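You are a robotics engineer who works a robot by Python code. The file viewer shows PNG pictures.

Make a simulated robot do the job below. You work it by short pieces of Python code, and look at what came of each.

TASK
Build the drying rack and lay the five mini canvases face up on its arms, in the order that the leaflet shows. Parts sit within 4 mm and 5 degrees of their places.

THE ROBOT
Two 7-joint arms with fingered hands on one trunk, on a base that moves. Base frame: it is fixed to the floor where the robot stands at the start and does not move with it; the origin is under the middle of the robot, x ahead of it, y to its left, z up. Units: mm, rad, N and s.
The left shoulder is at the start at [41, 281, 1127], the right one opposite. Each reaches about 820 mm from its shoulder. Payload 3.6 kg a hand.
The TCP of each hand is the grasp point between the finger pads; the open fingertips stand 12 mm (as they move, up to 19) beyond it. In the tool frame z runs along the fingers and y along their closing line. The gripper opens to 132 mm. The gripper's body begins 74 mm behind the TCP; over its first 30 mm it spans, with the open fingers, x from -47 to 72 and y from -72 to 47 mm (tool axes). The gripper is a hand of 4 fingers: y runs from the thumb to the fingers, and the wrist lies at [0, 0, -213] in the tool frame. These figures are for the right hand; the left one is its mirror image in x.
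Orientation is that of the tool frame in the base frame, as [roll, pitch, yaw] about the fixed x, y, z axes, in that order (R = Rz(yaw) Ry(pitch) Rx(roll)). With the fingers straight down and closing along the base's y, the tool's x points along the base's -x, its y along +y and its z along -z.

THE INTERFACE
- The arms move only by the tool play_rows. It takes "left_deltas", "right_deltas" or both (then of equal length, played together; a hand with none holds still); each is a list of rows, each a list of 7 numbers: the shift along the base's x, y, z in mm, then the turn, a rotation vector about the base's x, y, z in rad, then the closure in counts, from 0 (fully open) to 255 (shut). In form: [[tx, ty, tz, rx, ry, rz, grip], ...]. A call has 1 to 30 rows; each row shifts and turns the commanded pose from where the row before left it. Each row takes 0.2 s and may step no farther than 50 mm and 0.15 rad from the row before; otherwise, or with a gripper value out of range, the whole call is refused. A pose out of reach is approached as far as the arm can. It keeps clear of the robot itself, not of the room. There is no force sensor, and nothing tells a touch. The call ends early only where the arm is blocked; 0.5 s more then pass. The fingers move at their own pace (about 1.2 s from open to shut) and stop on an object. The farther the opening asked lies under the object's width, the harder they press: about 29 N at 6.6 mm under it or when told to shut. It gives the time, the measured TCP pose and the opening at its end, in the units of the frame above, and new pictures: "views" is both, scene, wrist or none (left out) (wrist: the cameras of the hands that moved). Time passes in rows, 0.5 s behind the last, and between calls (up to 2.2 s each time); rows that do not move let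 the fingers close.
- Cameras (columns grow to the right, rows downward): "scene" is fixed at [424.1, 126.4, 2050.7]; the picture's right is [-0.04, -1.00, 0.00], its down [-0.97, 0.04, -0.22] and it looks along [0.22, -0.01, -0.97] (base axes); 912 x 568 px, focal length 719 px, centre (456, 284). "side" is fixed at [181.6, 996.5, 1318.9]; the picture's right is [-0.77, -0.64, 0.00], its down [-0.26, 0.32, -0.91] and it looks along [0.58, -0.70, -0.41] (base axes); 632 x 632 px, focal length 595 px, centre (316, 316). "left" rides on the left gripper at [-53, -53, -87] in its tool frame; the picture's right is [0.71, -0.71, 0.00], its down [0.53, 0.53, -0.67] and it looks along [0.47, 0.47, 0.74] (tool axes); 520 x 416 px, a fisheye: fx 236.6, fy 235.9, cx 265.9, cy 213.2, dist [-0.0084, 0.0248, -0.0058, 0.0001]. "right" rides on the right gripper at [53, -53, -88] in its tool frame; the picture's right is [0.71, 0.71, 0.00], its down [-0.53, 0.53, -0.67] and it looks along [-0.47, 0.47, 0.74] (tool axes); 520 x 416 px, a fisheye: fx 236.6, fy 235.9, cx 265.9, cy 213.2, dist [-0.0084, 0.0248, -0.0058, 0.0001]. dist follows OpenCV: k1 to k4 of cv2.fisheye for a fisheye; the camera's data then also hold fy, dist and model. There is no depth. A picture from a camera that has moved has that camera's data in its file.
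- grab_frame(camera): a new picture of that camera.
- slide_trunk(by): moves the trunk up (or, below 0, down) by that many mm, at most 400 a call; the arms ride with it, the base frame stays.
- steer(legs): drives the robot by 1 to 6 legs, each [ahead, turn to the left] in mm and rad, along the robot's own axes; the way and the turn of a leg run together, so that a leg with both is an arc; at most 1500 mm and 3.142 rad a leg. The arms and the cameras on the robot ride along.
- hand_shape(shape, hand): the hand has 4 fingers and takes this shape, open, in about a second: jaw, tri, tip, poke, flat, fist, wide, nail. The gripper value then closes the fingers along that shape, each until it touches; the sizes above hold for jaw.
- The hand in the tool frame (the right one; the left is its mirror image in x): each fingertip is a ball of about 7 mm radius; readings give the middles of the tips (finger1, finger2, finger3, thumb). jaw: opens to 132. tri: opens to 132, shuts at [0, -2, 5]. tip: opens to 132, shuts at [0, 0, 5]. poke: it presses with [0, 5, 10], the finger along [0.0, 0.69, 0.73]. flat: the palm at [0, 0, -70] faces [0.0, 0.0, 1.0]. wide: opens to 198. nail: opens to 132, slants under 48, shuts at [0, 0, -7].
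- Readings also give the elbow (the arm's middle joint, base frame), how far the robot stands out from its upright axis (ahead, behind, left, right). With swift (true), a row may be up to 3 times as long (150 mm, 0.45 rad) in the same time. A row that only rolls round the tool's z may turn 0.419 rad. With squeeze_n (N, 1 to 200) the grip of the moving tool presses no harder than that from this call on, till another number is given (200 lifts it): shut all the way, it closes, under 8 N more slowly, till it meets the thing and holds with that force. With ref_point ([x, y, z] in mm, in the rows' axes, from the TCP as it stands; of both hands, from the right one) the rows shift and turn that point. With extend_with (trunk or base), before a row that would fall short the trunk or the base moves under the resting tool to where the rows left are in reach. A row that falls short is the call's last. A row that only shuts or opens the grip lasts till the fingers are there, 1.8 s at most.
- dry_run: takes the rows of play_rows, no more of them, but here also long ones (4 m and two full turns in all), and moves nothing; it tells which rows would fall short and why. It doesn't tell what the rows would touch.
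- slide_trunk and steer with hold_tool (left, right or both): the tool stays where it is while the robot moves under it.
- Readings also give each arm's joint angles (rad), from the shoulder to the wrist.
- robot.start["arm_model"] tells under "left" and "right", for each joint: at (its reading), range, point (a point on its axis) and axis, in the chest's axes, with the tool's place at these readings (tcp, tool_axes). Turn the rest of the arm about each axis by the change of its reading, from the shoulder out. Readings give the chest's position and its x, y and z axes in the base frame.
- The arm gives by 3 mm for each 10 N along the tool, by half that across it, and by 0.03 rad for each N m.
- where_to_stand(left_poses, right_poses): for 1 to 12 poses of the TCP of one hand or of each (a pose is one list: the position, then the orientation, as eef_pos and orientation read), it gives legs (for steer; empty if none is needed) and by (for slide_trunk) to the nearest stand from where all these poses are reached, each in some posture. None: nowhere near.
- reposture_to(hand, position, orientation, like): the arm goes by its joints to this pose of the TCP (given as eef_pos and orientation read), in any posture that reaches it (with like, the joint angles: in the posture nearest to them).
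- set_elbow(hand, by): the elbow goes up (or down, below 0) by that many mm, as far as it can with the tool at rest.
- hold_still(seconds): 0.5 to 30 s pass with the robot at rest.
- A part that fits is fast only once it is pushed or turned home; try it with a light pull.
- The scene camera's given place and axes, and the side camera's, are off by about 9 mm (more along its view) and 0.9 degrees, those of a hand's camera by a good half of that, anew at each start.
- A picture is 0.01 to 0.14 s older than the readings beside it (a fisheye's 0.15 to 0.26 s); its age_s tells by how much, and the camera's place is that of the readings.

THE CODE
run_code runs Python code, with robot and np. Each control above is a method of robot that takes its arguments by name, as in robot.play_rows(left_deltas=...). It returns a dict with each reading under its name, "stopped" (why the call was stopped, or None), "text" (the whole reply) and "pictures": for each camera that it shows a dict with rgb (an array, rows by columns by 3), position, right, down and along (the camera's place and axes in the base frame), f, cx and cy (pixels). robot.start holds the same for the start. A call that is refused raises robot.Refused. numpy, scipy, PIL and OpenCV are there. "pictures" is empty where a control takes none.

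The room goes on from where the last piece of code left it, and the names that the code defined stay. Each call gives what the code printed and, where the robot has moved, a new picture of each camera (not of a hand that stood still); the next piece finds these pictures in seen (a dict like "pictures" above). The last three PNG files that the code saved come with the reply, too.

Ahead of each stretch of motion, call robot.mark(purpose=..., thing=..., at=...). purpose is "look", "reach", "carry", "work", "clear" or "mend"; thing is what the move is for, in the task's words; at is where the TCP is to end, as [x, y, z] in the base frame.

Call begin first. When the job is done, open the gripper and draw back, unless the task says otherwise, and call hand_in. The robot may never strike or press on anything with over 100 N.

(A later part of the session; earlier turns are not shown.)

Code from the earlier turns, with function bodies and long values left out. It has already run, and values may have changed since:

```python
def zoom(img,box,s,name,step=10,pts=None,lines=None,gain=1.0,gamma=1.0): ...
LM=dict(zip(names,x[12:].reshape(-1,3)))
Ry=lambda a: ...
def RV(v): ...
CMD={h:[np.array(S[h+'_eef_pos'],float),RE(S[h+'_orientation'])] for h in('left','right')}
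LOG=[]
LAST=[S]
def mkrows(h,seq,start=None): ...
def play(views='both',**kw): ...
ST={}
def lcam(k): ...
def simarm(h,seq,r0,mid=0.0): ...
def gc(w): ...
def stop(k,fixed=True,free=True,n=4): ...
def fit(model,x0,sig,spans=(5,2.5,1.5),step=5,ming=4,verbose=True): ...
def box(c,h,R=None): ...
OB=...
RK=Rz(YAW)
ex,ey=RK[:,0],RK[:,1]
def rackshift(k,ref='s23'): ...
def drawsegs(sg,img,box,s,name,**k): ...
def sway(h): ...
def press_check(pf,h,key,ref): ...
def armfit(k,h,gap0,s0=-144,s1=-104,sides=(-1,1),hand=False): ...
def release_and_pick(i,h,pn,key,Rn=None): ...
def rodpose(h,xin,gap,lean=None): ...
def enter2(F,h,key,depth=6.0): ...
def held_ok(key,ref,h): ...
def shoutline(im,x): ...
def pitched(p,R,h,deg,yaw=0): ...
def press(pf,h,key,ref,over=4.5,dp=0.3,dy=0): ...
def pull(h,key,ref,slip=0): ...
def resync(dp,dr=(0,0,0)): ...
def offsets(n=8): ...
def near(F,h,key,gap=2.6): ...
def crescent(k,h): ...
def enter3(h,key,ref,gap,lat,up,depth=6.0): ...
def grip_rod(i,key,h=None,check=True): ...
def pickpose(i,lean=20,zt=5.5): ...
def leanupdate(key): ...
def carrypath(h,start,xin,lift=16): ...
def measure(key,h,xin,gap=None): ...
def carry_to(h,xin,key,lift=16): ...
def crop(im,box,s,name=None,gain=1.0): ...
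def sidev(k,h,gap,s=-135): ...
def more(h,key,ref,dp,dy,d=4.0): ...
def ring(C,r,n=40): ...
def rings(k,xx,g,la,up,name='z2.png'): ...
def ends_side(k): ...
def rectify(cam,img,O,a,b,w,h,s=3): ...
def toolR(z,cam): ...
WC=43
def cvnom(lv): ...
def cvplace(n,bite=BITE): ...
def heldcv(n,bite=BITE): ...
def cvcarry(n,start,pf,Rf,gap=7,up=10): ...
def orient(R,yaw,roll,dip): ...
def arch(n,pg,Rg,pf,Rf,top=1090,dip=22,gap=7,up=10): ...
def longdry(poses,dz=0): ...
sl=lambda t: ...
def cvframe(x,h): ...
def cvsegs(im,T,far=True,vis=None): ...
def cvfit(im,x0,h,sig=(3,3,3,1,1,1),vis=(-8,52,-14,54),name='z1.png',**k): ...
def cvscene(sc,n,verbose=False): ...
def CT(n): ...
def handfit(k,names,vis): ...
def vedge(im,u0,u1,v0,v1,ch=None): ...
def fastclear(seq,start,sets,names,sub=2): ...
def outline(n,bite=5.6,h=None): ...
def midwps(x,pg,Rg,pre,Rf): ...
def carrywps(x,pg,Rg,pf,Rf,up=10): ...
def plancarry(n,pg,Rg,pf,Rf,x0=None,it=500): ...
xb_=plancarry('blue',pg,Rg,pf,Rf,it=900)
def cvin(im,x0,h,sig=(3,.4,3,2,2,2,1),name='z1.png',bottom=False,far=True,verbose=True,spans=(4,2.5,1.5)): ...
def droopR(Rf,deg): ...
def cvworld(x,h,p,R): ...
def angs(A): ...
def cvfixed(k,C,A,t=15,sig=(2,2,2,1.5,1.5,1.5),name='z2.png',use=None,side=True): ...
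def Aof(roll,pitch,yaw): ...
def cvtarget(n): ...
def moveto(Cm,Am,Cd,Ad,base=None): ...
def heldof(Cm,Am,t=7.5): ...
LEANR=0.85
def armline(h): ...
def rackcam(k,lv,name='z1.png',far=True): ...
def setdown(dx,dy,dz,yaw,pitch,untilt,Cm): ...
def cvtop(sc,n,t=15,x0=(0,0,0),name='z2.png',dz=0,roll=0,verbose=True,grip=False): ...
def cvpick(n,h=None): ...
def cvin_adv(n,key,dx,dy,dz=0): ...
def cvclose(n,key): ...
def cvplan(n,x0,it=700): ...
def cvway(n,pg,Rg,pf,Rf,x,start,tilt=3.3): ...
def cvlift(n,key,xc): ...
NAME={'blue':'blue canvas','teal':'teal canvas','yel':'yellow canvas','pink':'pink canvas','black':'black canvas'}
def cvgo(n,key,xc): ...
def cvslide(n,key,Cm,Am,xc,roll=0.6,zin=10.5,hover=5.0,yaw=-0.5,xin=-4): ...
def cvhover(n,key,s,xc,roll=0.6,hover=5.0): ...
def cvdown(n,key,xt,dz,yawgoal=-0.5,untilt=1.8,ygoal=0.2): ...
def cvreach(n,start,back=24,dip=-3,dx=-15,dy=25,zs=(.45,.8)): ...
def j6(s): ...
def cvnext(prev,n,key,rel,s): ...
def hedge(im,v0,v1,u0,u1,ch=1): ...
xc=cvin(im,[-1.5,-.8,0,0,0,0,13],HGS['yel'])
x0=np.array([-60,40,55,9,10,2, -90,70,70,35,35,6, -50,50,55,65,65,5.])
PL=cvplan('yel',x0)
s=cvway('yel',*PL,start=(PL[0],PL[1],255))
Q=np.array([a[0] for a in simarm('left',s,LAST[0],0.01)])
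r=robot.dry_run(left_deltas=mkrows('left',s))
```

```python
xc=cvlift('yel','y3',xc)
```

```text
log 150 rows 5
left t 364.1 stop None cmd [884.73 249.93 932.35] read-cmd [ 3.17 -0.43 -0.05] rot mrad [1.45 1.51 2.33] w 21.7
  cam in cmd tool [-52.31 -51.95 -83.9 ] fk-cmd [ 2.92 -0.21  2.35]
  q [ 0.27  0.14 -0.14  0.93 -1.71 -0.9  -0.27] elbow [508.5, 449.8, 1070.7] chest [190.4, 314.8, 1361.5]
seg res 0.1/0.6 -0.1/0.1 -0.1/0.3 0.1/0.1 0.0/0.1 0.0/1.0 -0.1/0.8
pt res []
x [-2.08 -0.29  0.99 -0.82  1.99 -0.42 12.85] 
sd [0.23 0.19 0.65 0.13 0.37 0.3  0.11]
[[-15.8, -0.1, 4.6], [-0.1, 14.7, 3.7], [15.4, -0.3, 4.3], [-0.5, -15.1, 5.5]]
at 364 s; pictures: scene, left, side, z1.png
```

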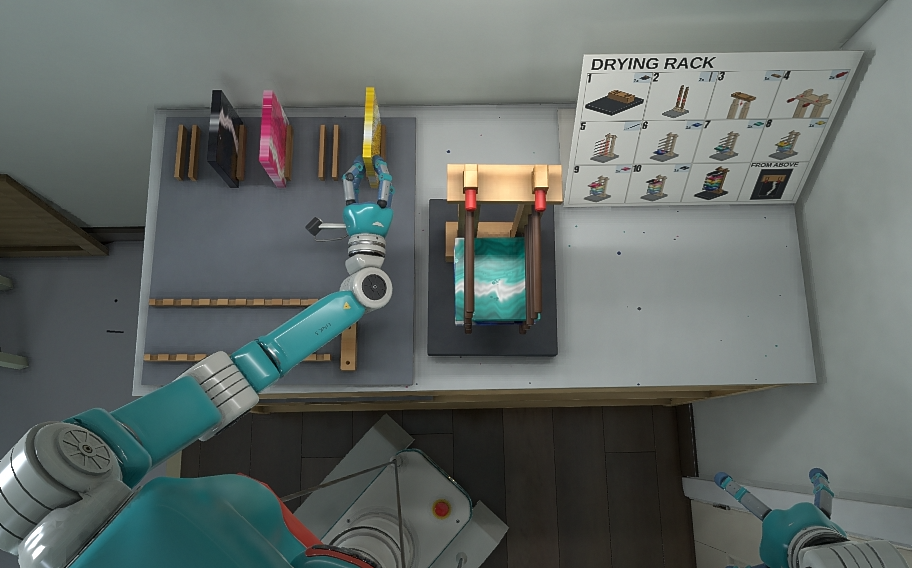

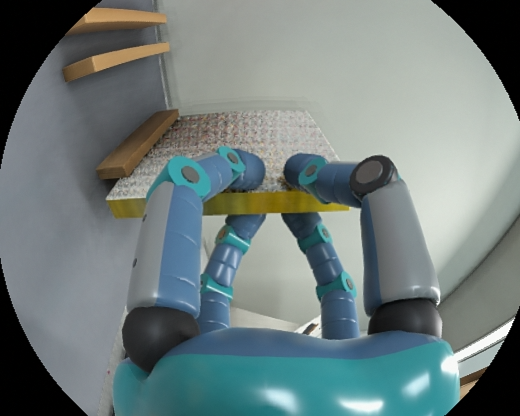

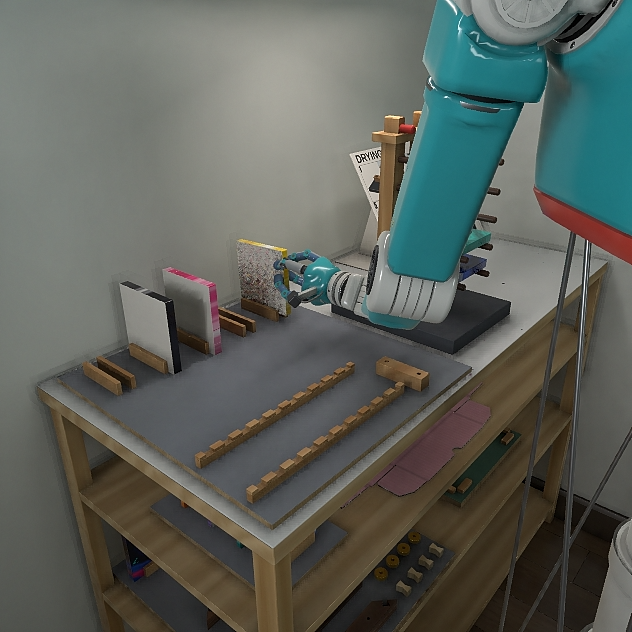

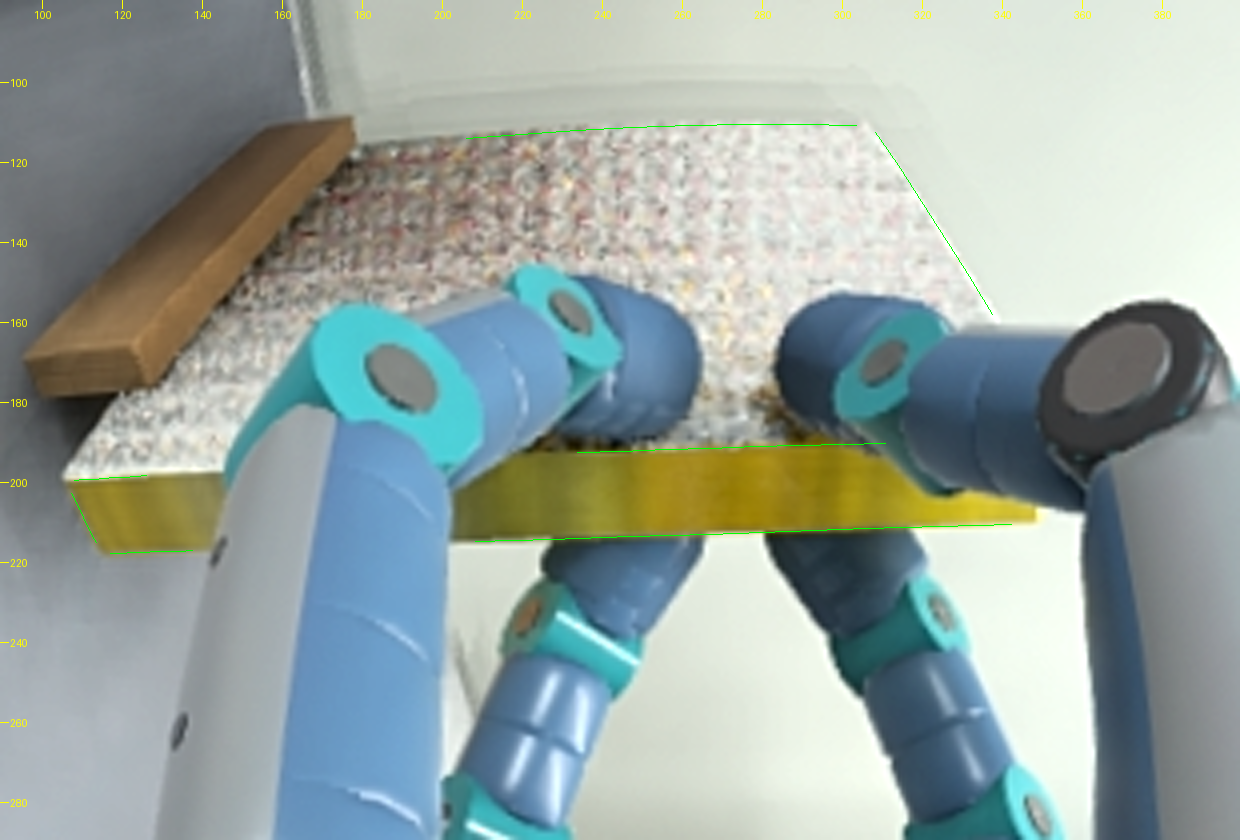

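```python
xc,M1,M2=cvgo('yel','y4',xc)
```

```text
rows 21 {('arm', 'table'): (46.1, 0), ('arm', 'holder'): (29.3, 0), ('arm', 'railF'): (48.0, 0), ('held', 'cvteal'): (27.0, 14), ('held', 'armL3'): (28.0, 16), ('held', 'postL'): (24.1, 18), ('held', 'armL2'): (26.9, 20)} 
 margins [0.84 0.54 2.24 0.61 1.17 1.1  2.49] ikerr 0.0 qend [-0.15  0.86 -0.33  1.66 -0.26  0.68  0.15] elbow [ 548.  682. 1151.]
J6 max 0.67 largest step 0.21
every row is in reach
log 151 rows 21
left t 368.7 stop None cmd [ 700.29  253.28 1052.11] read-cmd [ 2.71 -2.88  1.69] rot mrad [-1.31 -1.89  2.68] w 20.0
  cam in cmd tool [-51.06 -54.93 -85.88] fk-cmd [ 2.99 -1.32  2.55]
  q [-0.12  0.92 -0.4   1.66 -0.13  0.66  0.06] elbow [560.2, 682.1, 1160.8] chest [190.2, 315.0, 1361.6]
[[-15.2, 0.4, 4.0], [-0.2, 14.7, 4.9], [15.5, 0.1, 6.0], [-0.2, -15.2, 4.4]]
seg res 0.1/0.5 -0.2/0.2 -0.0/0.4 -0.0/0.1 -0.8/0.0 -0.1/0.4 -0.2/0.7 0.0/0.4 0.9/0.1
pt res []
x [-1.38 -0.9   1.28  4.54  1.99  0.63 12.67] 
sd [0.29 0.24 0.39 0.1  0.2  0.19 0.12]
by hand camera [ -7.37 140.55  13.87] [ 1.19 -1.71 -0.83]
seg res -0.1/0.2 0.1/0.1 0.0/0.3 -0.0/0.1 -0.0/0.4 -0.0/0.1 0.0/0.1
pt res []
x [ 0.99  0.25 -0.02 -0.14  0.29  0.44] 
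sd [0.12 0.12 0.17 0.14 0.23 0.14]
fixed [ -6.38 140.8   13.86] [ 1.06 -1.41 -0.4 ]
at 369 s; pictures: scene, left, side, z1.png, z2.png
```

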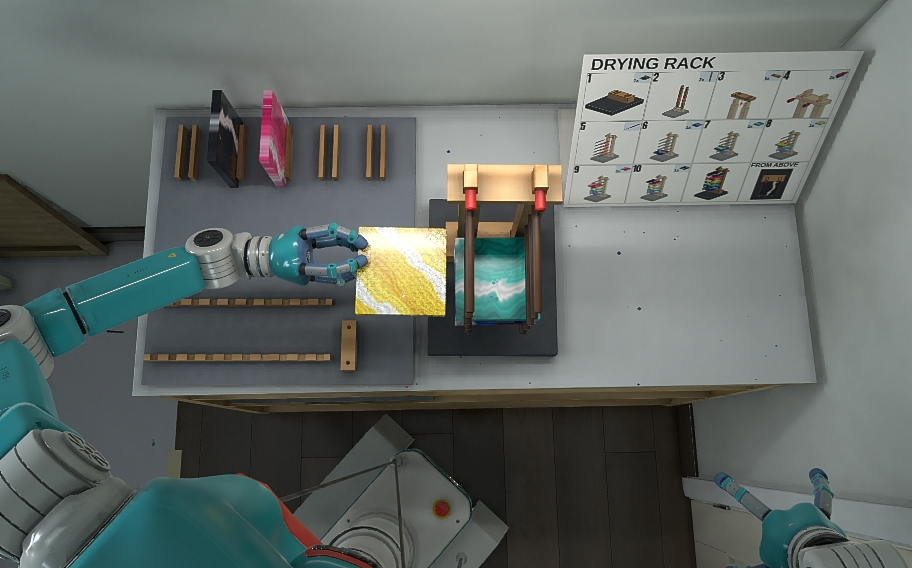

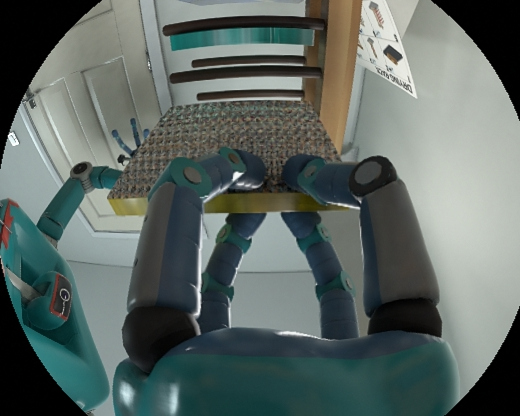

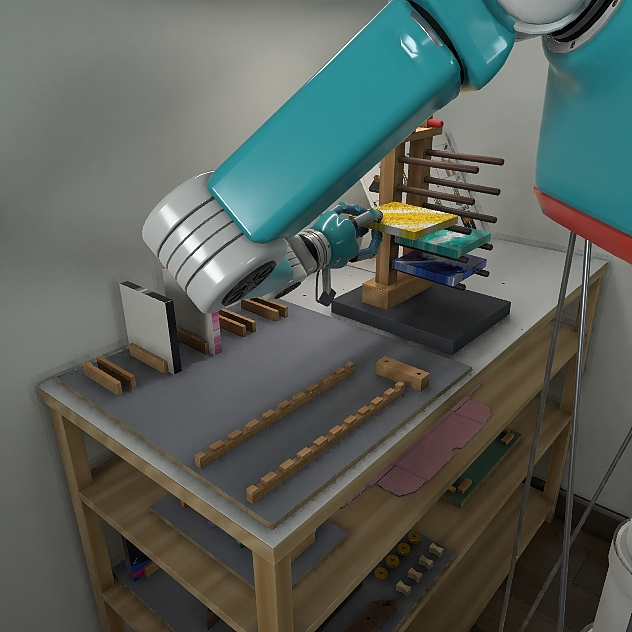

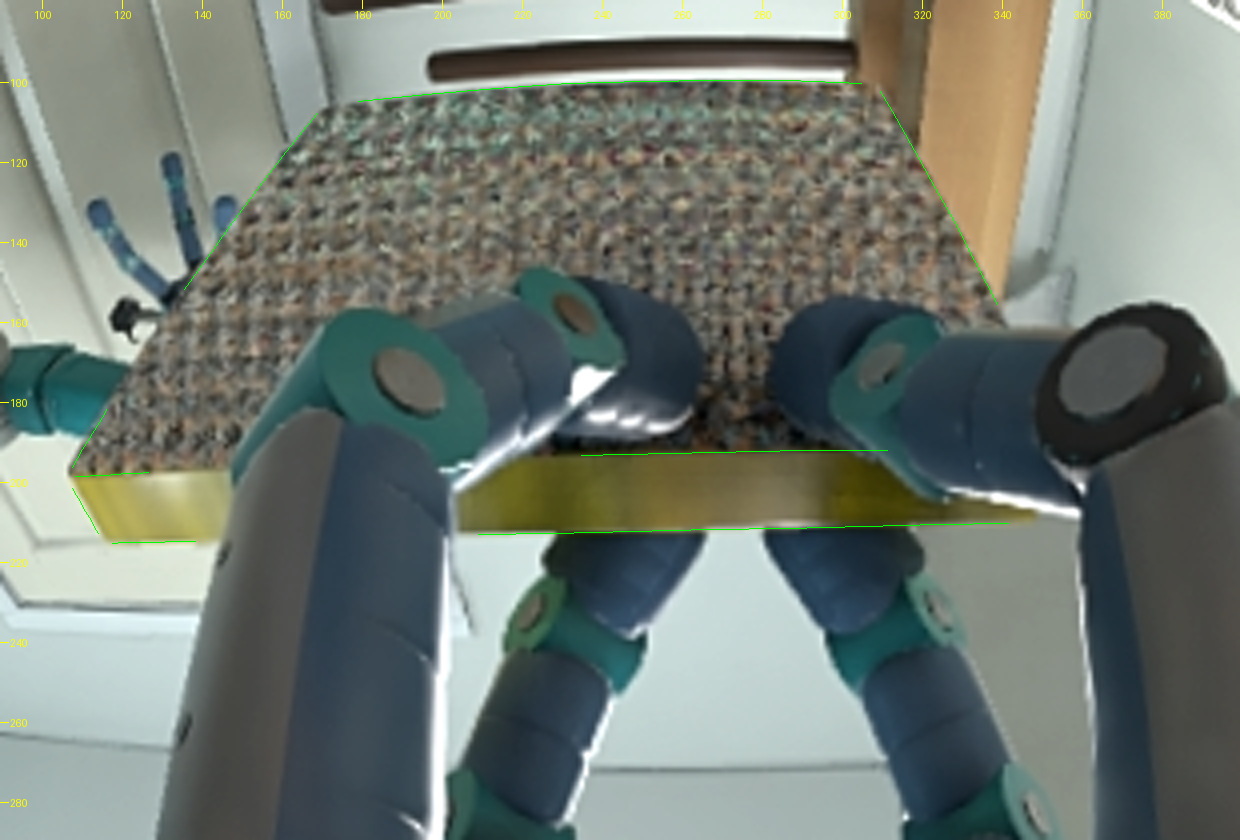

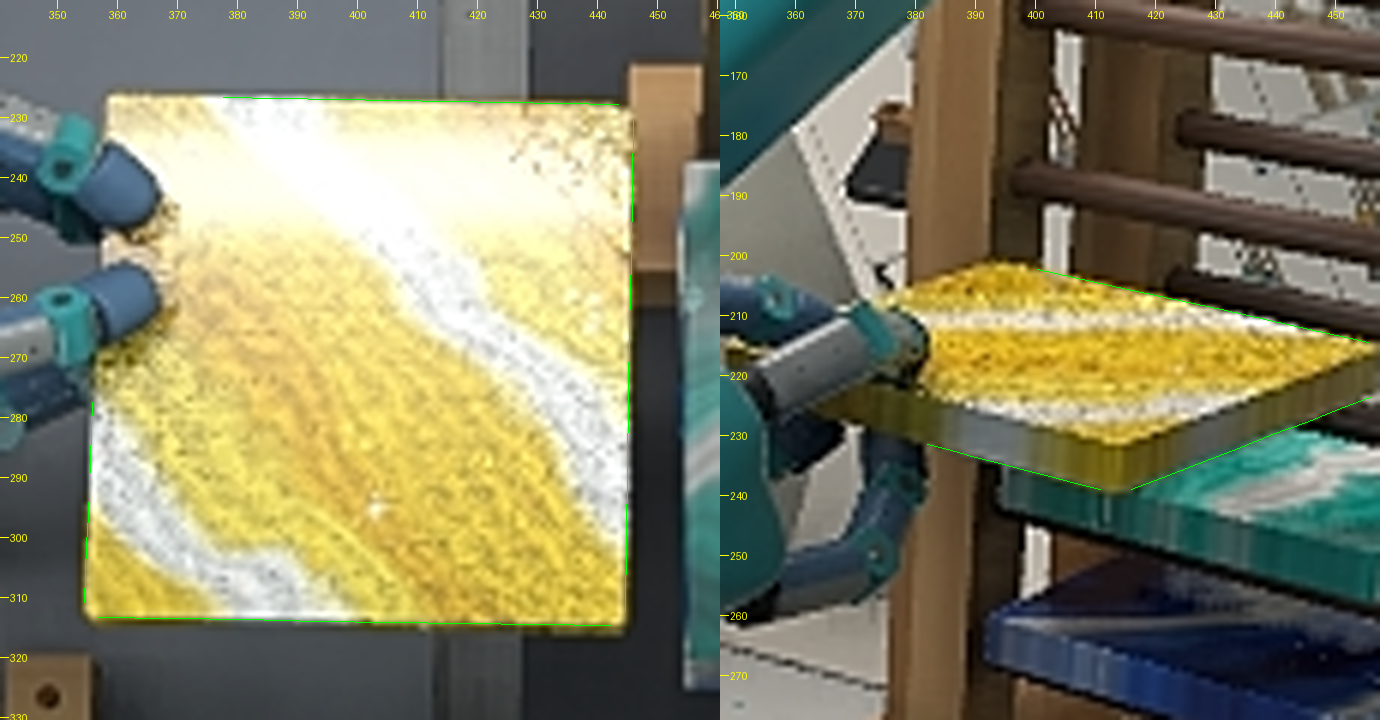

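```python
n='yel';Cm=cvtarget(n)+RK@[-6.7,140.7,13.87];Am=Aof(1.1,-1.55,-0.55)
s=cvslide(n,'y5',Cm,Am,xc);j6(s)
xc,M1,xt=cvhover(n,'y5',s,xc)
```

```text
rows 9 {('held', 'postL'): (10.8, 8), ('held', 'armL3'): (3.4, 6), ('held', 'armL2'): (13.3, 1), ('held', 'postR'): (11.6, 8), ('held', 'armR3'): (2.5, 8), ('held', 'armR2'): (15.6, 4), ('hand', 'armL3'): (2.6, 6), ('hand', 'armL2'): (13.2, 6), ('hand', 'cvteal'): (17.4, 8), ('hand', 'postL'): (24.4, 8)} 
 margins [1.05 1.09 1.99 0.86 2.67 1.35 2.93] ikerr 0.0 qend [ 0.21  0.69 -0.58  1.47 -0.19  0.5   0.07] elbow [ 590.  575. 1123.]
  J6 max 0.65 largest step 0.07 end [ 0.21  0.68 -0.58  1.47 -0.2   0.5   0.08]
  J6 max 0.65 largest step 0.07 end [ 0.21  0.69 -0.58  1.47 -0.19  0.5   0.07]
  J6 max 0.65 largest step 0.07 end [ 0.21  0.69 -0.59  1.47 -0.17  0.5   0.06]
log 152 rows 9
left t 371.0 stop None cmd [ 701.67  114.95 1042.42] read-cmd [ 1.03 -3.05  2.18] rot mrad [1.37 0.32 2.81] w 21.1
  cam in cmd tool [-51.35 -54.54 -85.05] fk-cmd [ 1.51 -1.62  2.14]
  q [ 0.21  0.69 -0.58  1.47 -0.2   0.5   0.09] elbow [591.0, 573.9, 1124.2] chest [190.3, 314.9, 1361.6]
in hand [-1.21 -1.43  0.23  4.87  1.94  0.23 13.19]
by hand camera and arm [-2.22  2.13  5.42] [ 1.16 -0.47 -0.73]
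seg res 0.1/0.3 0.2/0.0 -0.0/0.2 -0.1/0.4 -0.4/0.0
pt res []
x [-1.45  2.67 -1.48] 
sd [0.13 0.22 0.24]
at 371 s; pictures: scene, left, side, z1.png, z2.png
```

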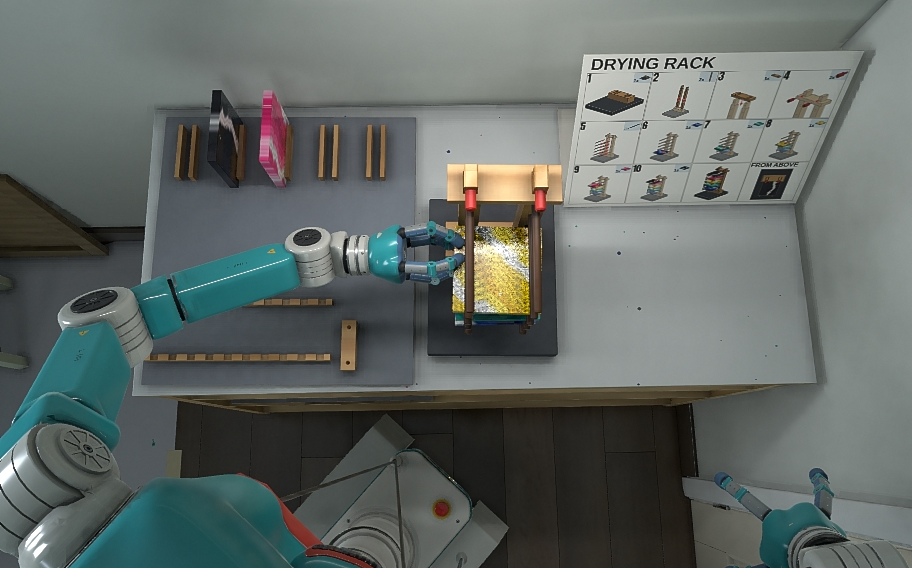

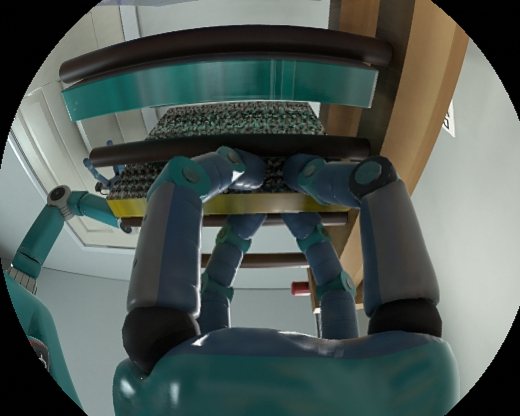

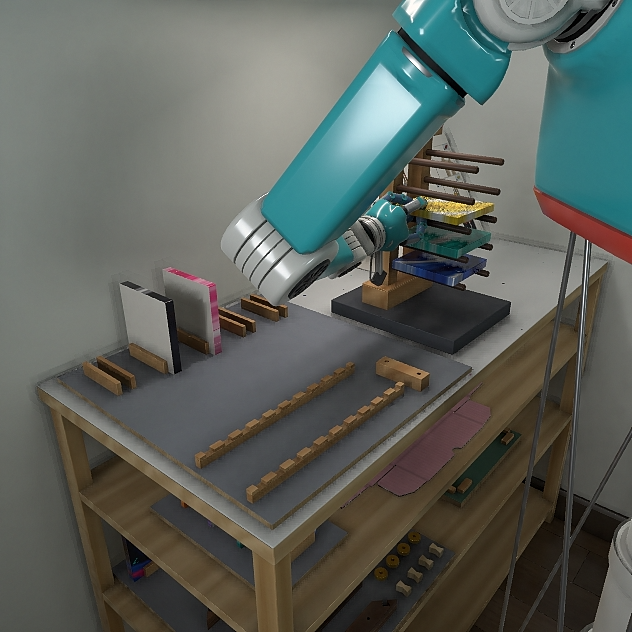

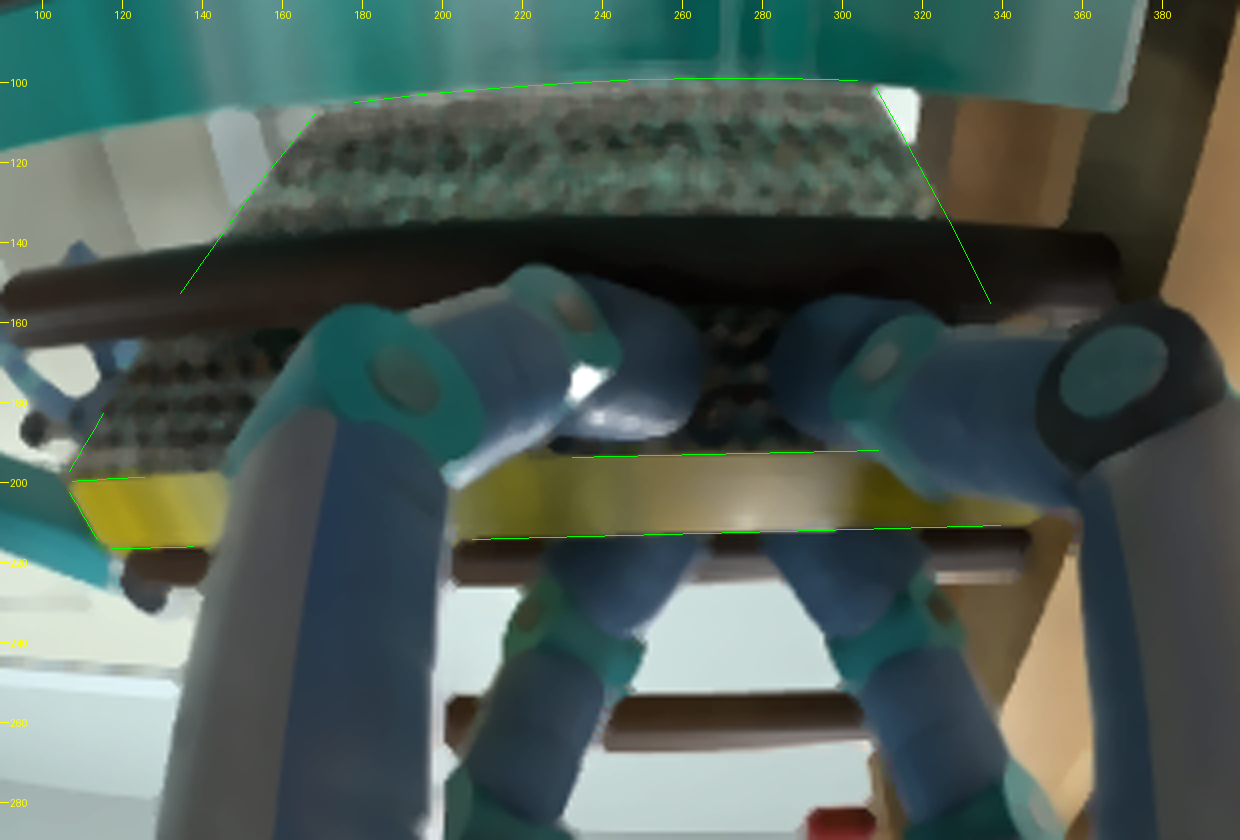

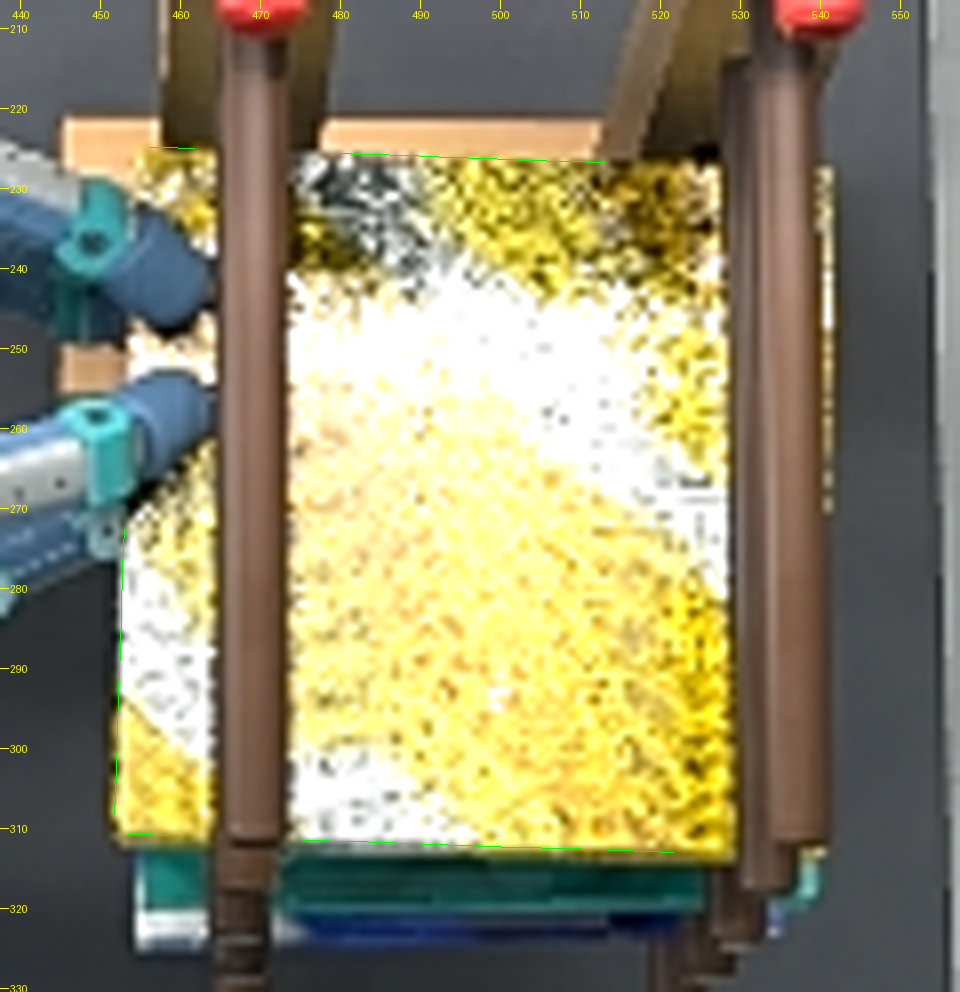

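```python
xt2=cvdown('yel','y6',np.array(xt)-[1.2,0,0],-5.2,yawgoal=-1.3,ygoal=0.4)
```

```text
rows 5 {('hand', 'armL3'): (-0.5, 2), ('hand', 'armL2'): (12.3, 0), ('hand', 'cvteal'): (12.3, 2)} 
 margins [1.37 1.08 1.97 1.05 2.66 1.5  2.91] ikerr 0.0 qend [ 0.22  0.7  -0.6   1.47 -0.2   0.48  0.09] elbow [ 594.  574. 1126.]
log 153 rows 5
left t 372.5 stop None cmd [ 704.03  112.66 1037.22] read-cmd [ 2.87 -1.26  0.48] rot mrad [ 5.26 -0.4   1.19] w 20.1
  cam in cmd tool [-51.88 -56.15 -86.21] fk-cmd [ 1.71 -1.23  2.69]
  q [ 0.23  0.7  -0.6   1.47 -0.2   0.47  0.1 ] elbow [594.8, 573.5, 1128.1] chest [190.2, 315.0, 1361.6]
arm edge 141.19 strip 192.4 215.08 (blue at rest in the grip: 141.5, 193, 214)
seg res 0.2/0.7 0.1/0.0 0.0/0.2 0.0/0.3 -0.0/0.0
pt res []
x [ 1.55  0.9  -1.42] 
sd [0.13 0.2  0.17]
at 372 s; pictures: scene, left, side, z1.png, z2.png
```

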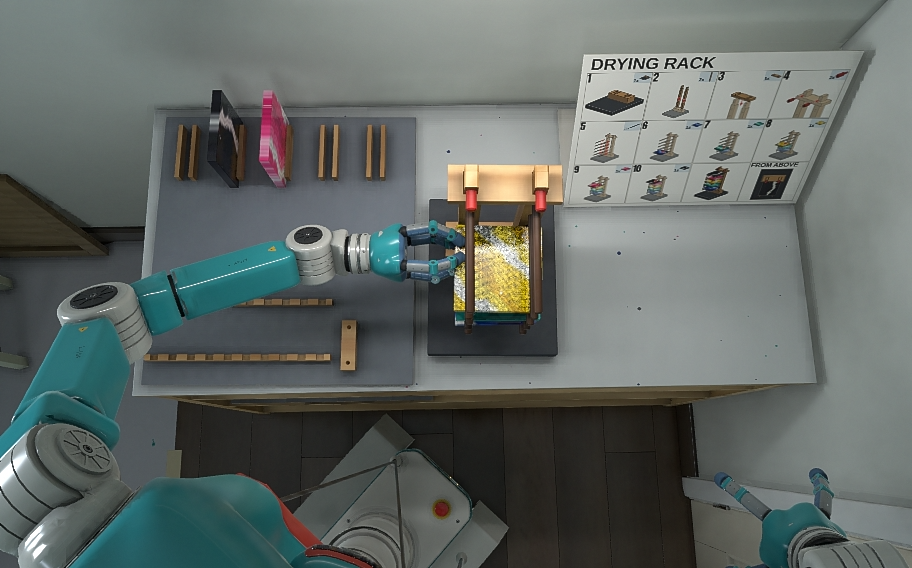

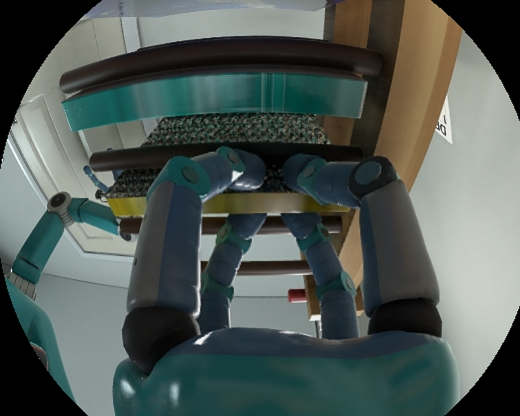

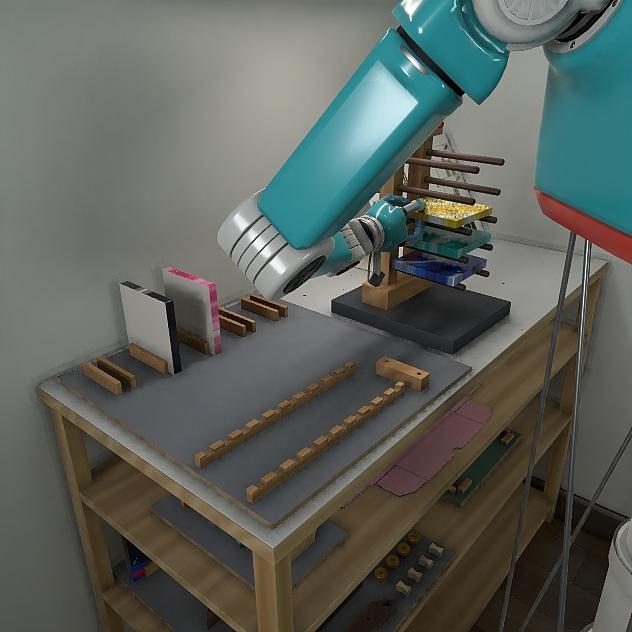

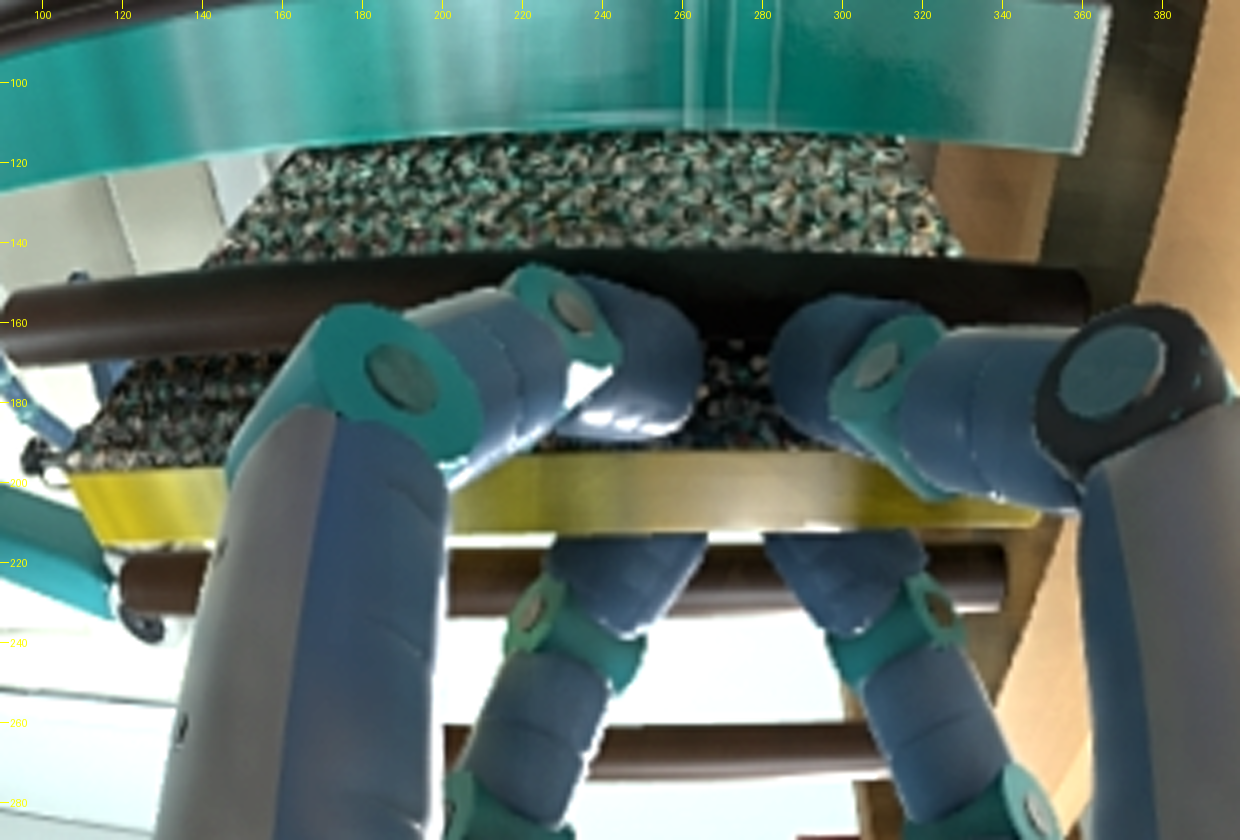

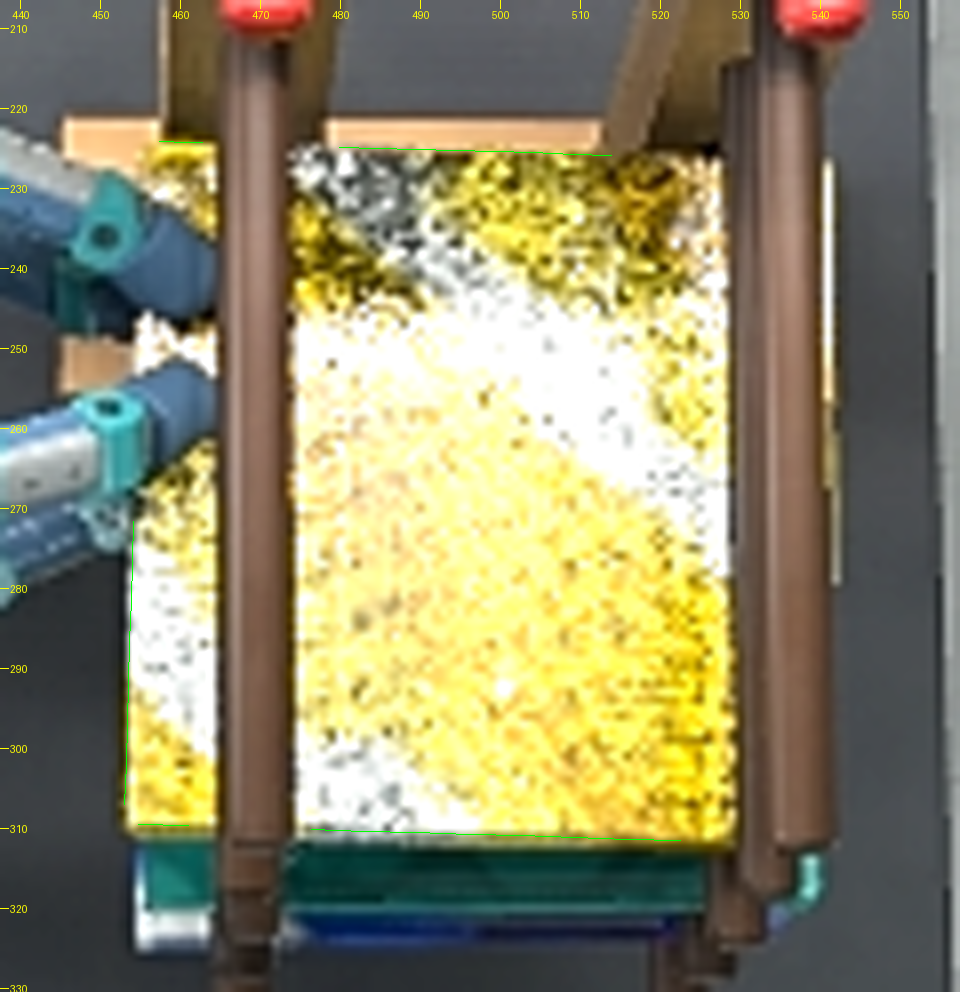

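```python
OB['cvyel']=box(cvtarget('yel'),[63.5,63.5,7.5])
p0,R0=CMD['left'][0].copy(),CMD['left'][1].copy()
robot.mark(purpose='clear',thing=NAME['yel'],at=list(map(float,p0+22*ey)))
r=play(left=[(p0,R0,gc(WC))]);c,im=stop('y7',n=12,free=False);print(r['left_fingertips'])
rackshift('y7','s44')
print(cvtop(ST['y7']['sc'],'yel',grip=True))
zoom(im,(40,0,440,300),3,'z1.png',step=20,gain=1.6)
```

```text
log 154 rows 1
left t 374.0 stop None cmd [ 704.03  112.66 1037.22] read-cmd [ 2.77 -1.46  0.18] rot mrad [ 2.43  0.55 -4.66] w 45.2
  cam in cmd tool [-52.17 -56.3  -86.02] fk-cmd [ 2.29 -0.92  1.98]
  q [ 0.23  0.7  -0.6   1.47 -0.2   0.47  0.1 ] elbow [594.8, 573.5, 1128.1] chest [190.2, 315.0, 1361.6]
[[-31.0, -0.4, 4.9], [-0.5, 29.0, 5.9], [28.1, -0.8, 5.6], [0.4, -29.0, 4.7]]
shift px: left top [0.21 3.09] right top [0.03 3.16] slab [-0.48 -0.73] [1.32 4.61]
seg res -0.0/0.3 0.1/0.0 -0.0/0.1 0.1/0.2 -0.3/0.4
pt res []
x [ 1.68  1.48 -1.04] 
sd [0.12 0.18 0.17]
[ 1.68  1.48 -1.04]
at 374 s; pictures: scene, left, side, z2.png, z1.png
```

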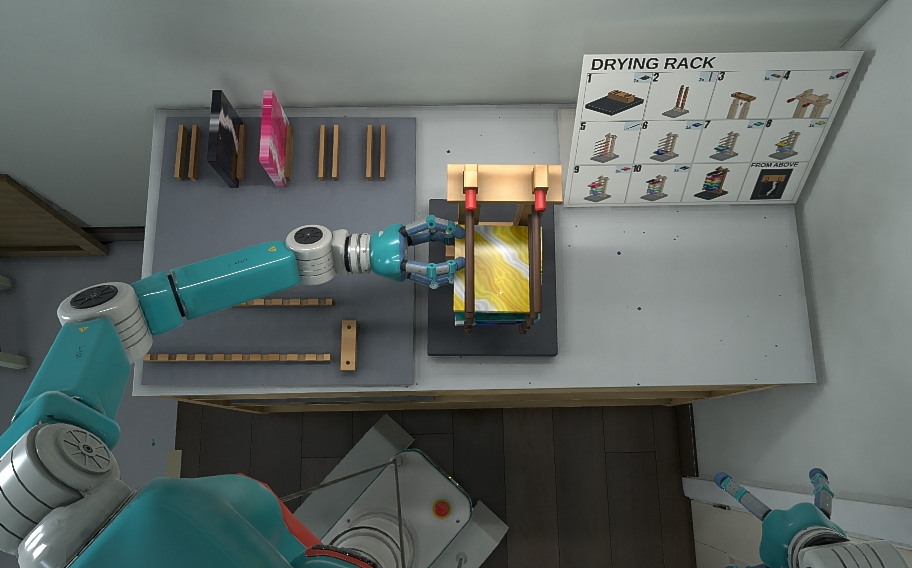

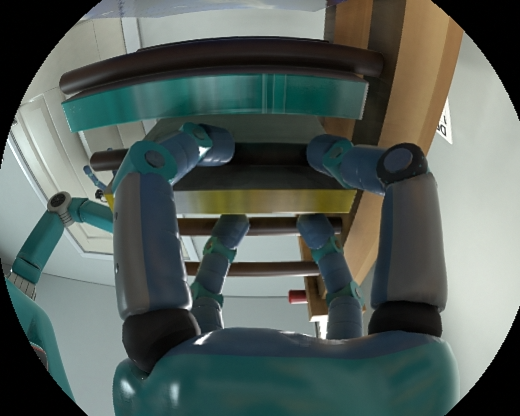

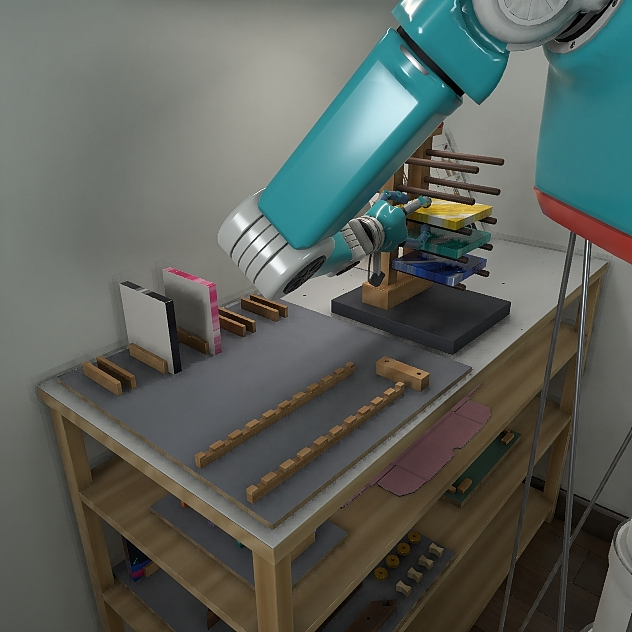

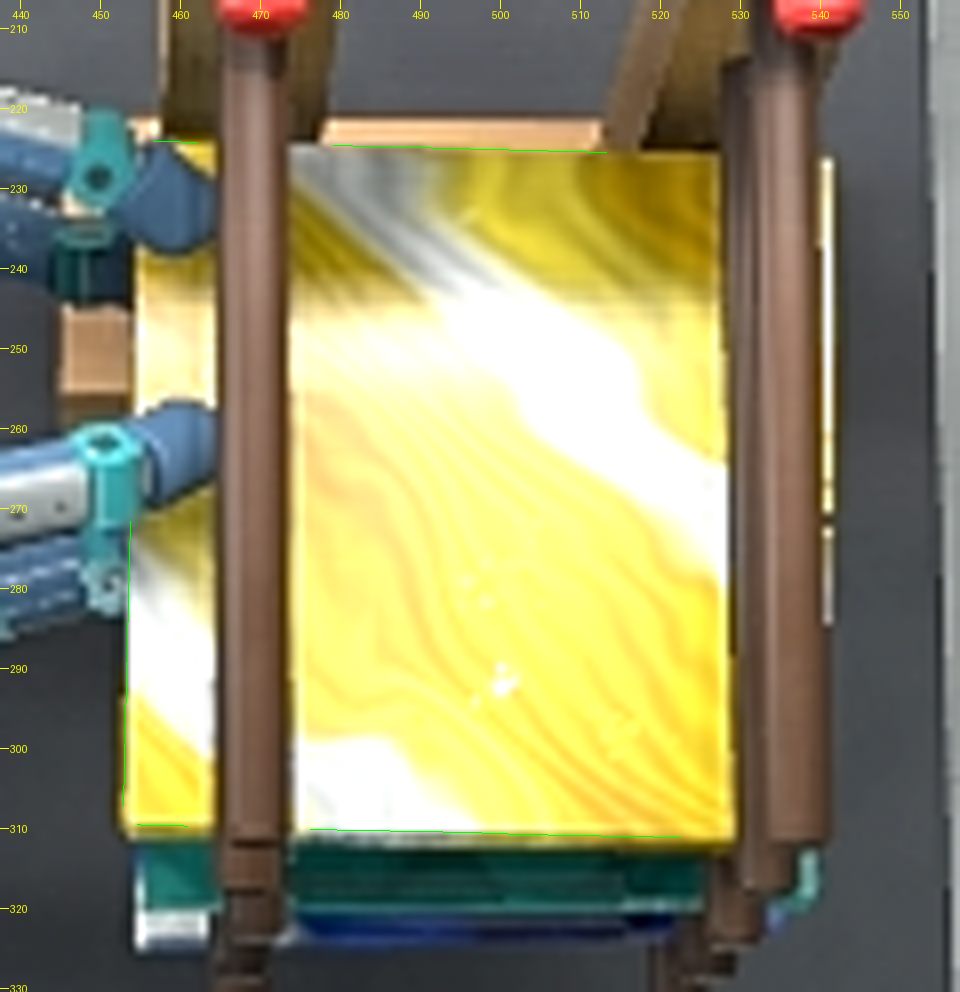

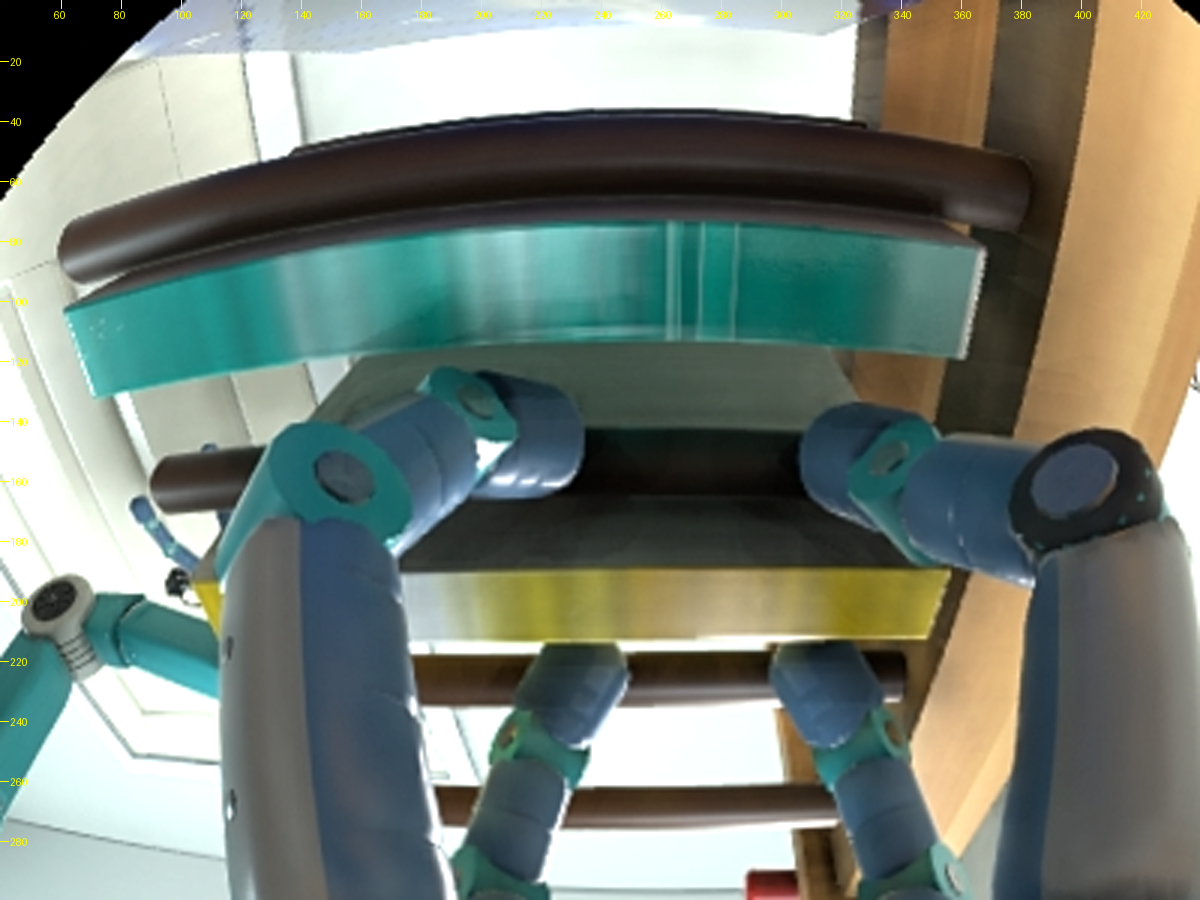

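```python
UPL=RK@Ry(-LEANR)@[0,0,1.];EXL=RK@Ry(-LEANR)@[1.,0,0];print(UPL,EXL)
def camd(c,d):
    Q=RK@RV(np.radians(d[3:6]))@RK.T;c2=dict(c);c2['position']=np.array(c['position'])+RK@d[:3]
    for k in('right','down','along'):c2[k]=Q@np.array(c[k])
    return c2
print({k:v for k,v in lcam('y7').items() if k!='rgb'})
```

```text
[-0.01  0.    1.  ] [ 1.   -0.04  0.01]
{'p': array([705.34, 196.62, 964.53]), 'R': array([[ 1.  , -0.02,  0.01],
       [ 0.01,  0.69,  0.72],
       [-0.02, -0.72,  0.69]]), 'f': np.float64(237.31291699066793), 'fy': np.float64(236.5111439367983), 'cx': np.float64(265.3194068321822), 'cy': np.float64(212.7583940418743), 'dist': array([-0.01,  0.03, -0.01,  0.  ])}
at 374 s; pictures: none, as the robot has not moved
```

```python
def camd(c,d):
    Q=RK@RV(np.radians(d[3:6]))@RK.T;c2=dict(c);c2['p']=c['p']+RK@d[:3];c2['R']=c['R']@Q.T;return c2
def sil(c,A,B,r):
    d=(B-A)/np.linalg.norm(B-A);v=c['p']-A;v-=d*(v@d);L=np.linalg.norm(v);u=v/L;w=np.cross(d,u);ca=r/L;sa=np.sqrt(1-ca*ca)
    return [(A+r*(ca*u+s*sa*w),B+r*(ca*u+s*sa*w)) for s in(1,-1)]
def nearfit(k,spec,x0=None,name='z1.png',box_=(40,0,440,300),ln=LEANR):
    """x: camera 6, then (x,y,yaw,z) per canvas"""
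    im=ST[k]['img'];c0=lcam(k);cv=list(spec['cv'])
    def mm(x):
        c=camd(c0,x[:6]);sg=[]
        for lv,a0,a1,which in spec['arms']:
            O=LM['L'+lv];S=sil(c,O-a0*EXL,O-a1*EXL,6)
            for j in which: sg.append((c,im,*S[j],.4))
        for y,z0,z1,xx in spec['post']:
            O=LM['L3'];sg.append((c,im,O+y*ey+xx*EXL+(z0-1025.3)*UPL,O+y*ey+xx*EXL+(z1-1025.3)*UPL,.3))
        for i,n in enumerate(cv):
            z=x[6+4*i:10+4*i];Q=Aof(0,-ln,z[2]);O=cvtarget(n)+RK@[z[0],z[1],z[3]]
            for a,b in spec['cv'][n]: sg.append((c,im,O+Q@np.array(a),O+Q@np.array(b),.3))
        return sg,[]
    x0=np.zeros(6+4*len(cv)) if x0 is None else np.array(x0,float)
    x=fit(mm,x0,[2,2,2,.6,.6,.6]+[3,3,2,.7]*len(cv),spans=(6,3,1.5),step=4,ming=1.5)
    drawsegs(mm(x)[0],im,box_,3,name,step=20,gain=1.6);return x
e=63.5;h=7.5
spec=dict(arms=[('4',15,125,(0,1)),('3',42,58,(0,1)),('3',122,136,(0,1)),('2',50,70,(0,1)),('2',2,15,(0,1)),('1',45,80,(0,1))],
 post=[(15,945,1010,0),(15,1040,1080,0),(-15,945,962,0)],
 cv={'teal':[((-60,e,-h),(55,e,-h)),((-60,e,h),(-10,e,h)),((e,e,-h+1),(e,e,h-1)),((-e,e,-h+1),(-e,e,h-1))],
     'yel':[((-20,e,-h),(58,e,-h)),((-20,e,h),(58,e,h)),((e,e,-h+1),(e,e,h-1)),((-e,e,-h+1),(-e,e,h-1))]})
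x=nearfit('y7',spec,x0=[0]*6+[-2.2,.3,1.5,0,1.6,1.3,-1,0])
```

```text
seg res -0.6/0.9 0.5/0.4 0.6/0.1 -1.3/0.0 -1.1/0.2 1.0/1.2 1.3/1.3 0.9/0.2 -1.6/1.3 0.1/0.2 0.1/0.5 -0.5/0.1 0.1/0.1 0.2/0.1 -0.3/0.1 -0.1/0.5 0.2/0.5 -0.0/0.1 0.0/0.1 -0.1/0.2 0.3/0.9 0.1/0.2 0.0/0.7
pt res []
x [-0.7   1.    3.81  0.8   0.61  0.12 -0.57  0.46  2.57  1.34  3.19  0.94 -0.59  1.49] 
sd [0.52 0.38 0.23 0.15 0.09 0.2  0.34 0.4  0.56 0.11 0.22 0.25 0.28 0.19]
at 374 s; pictures: z1.png
```

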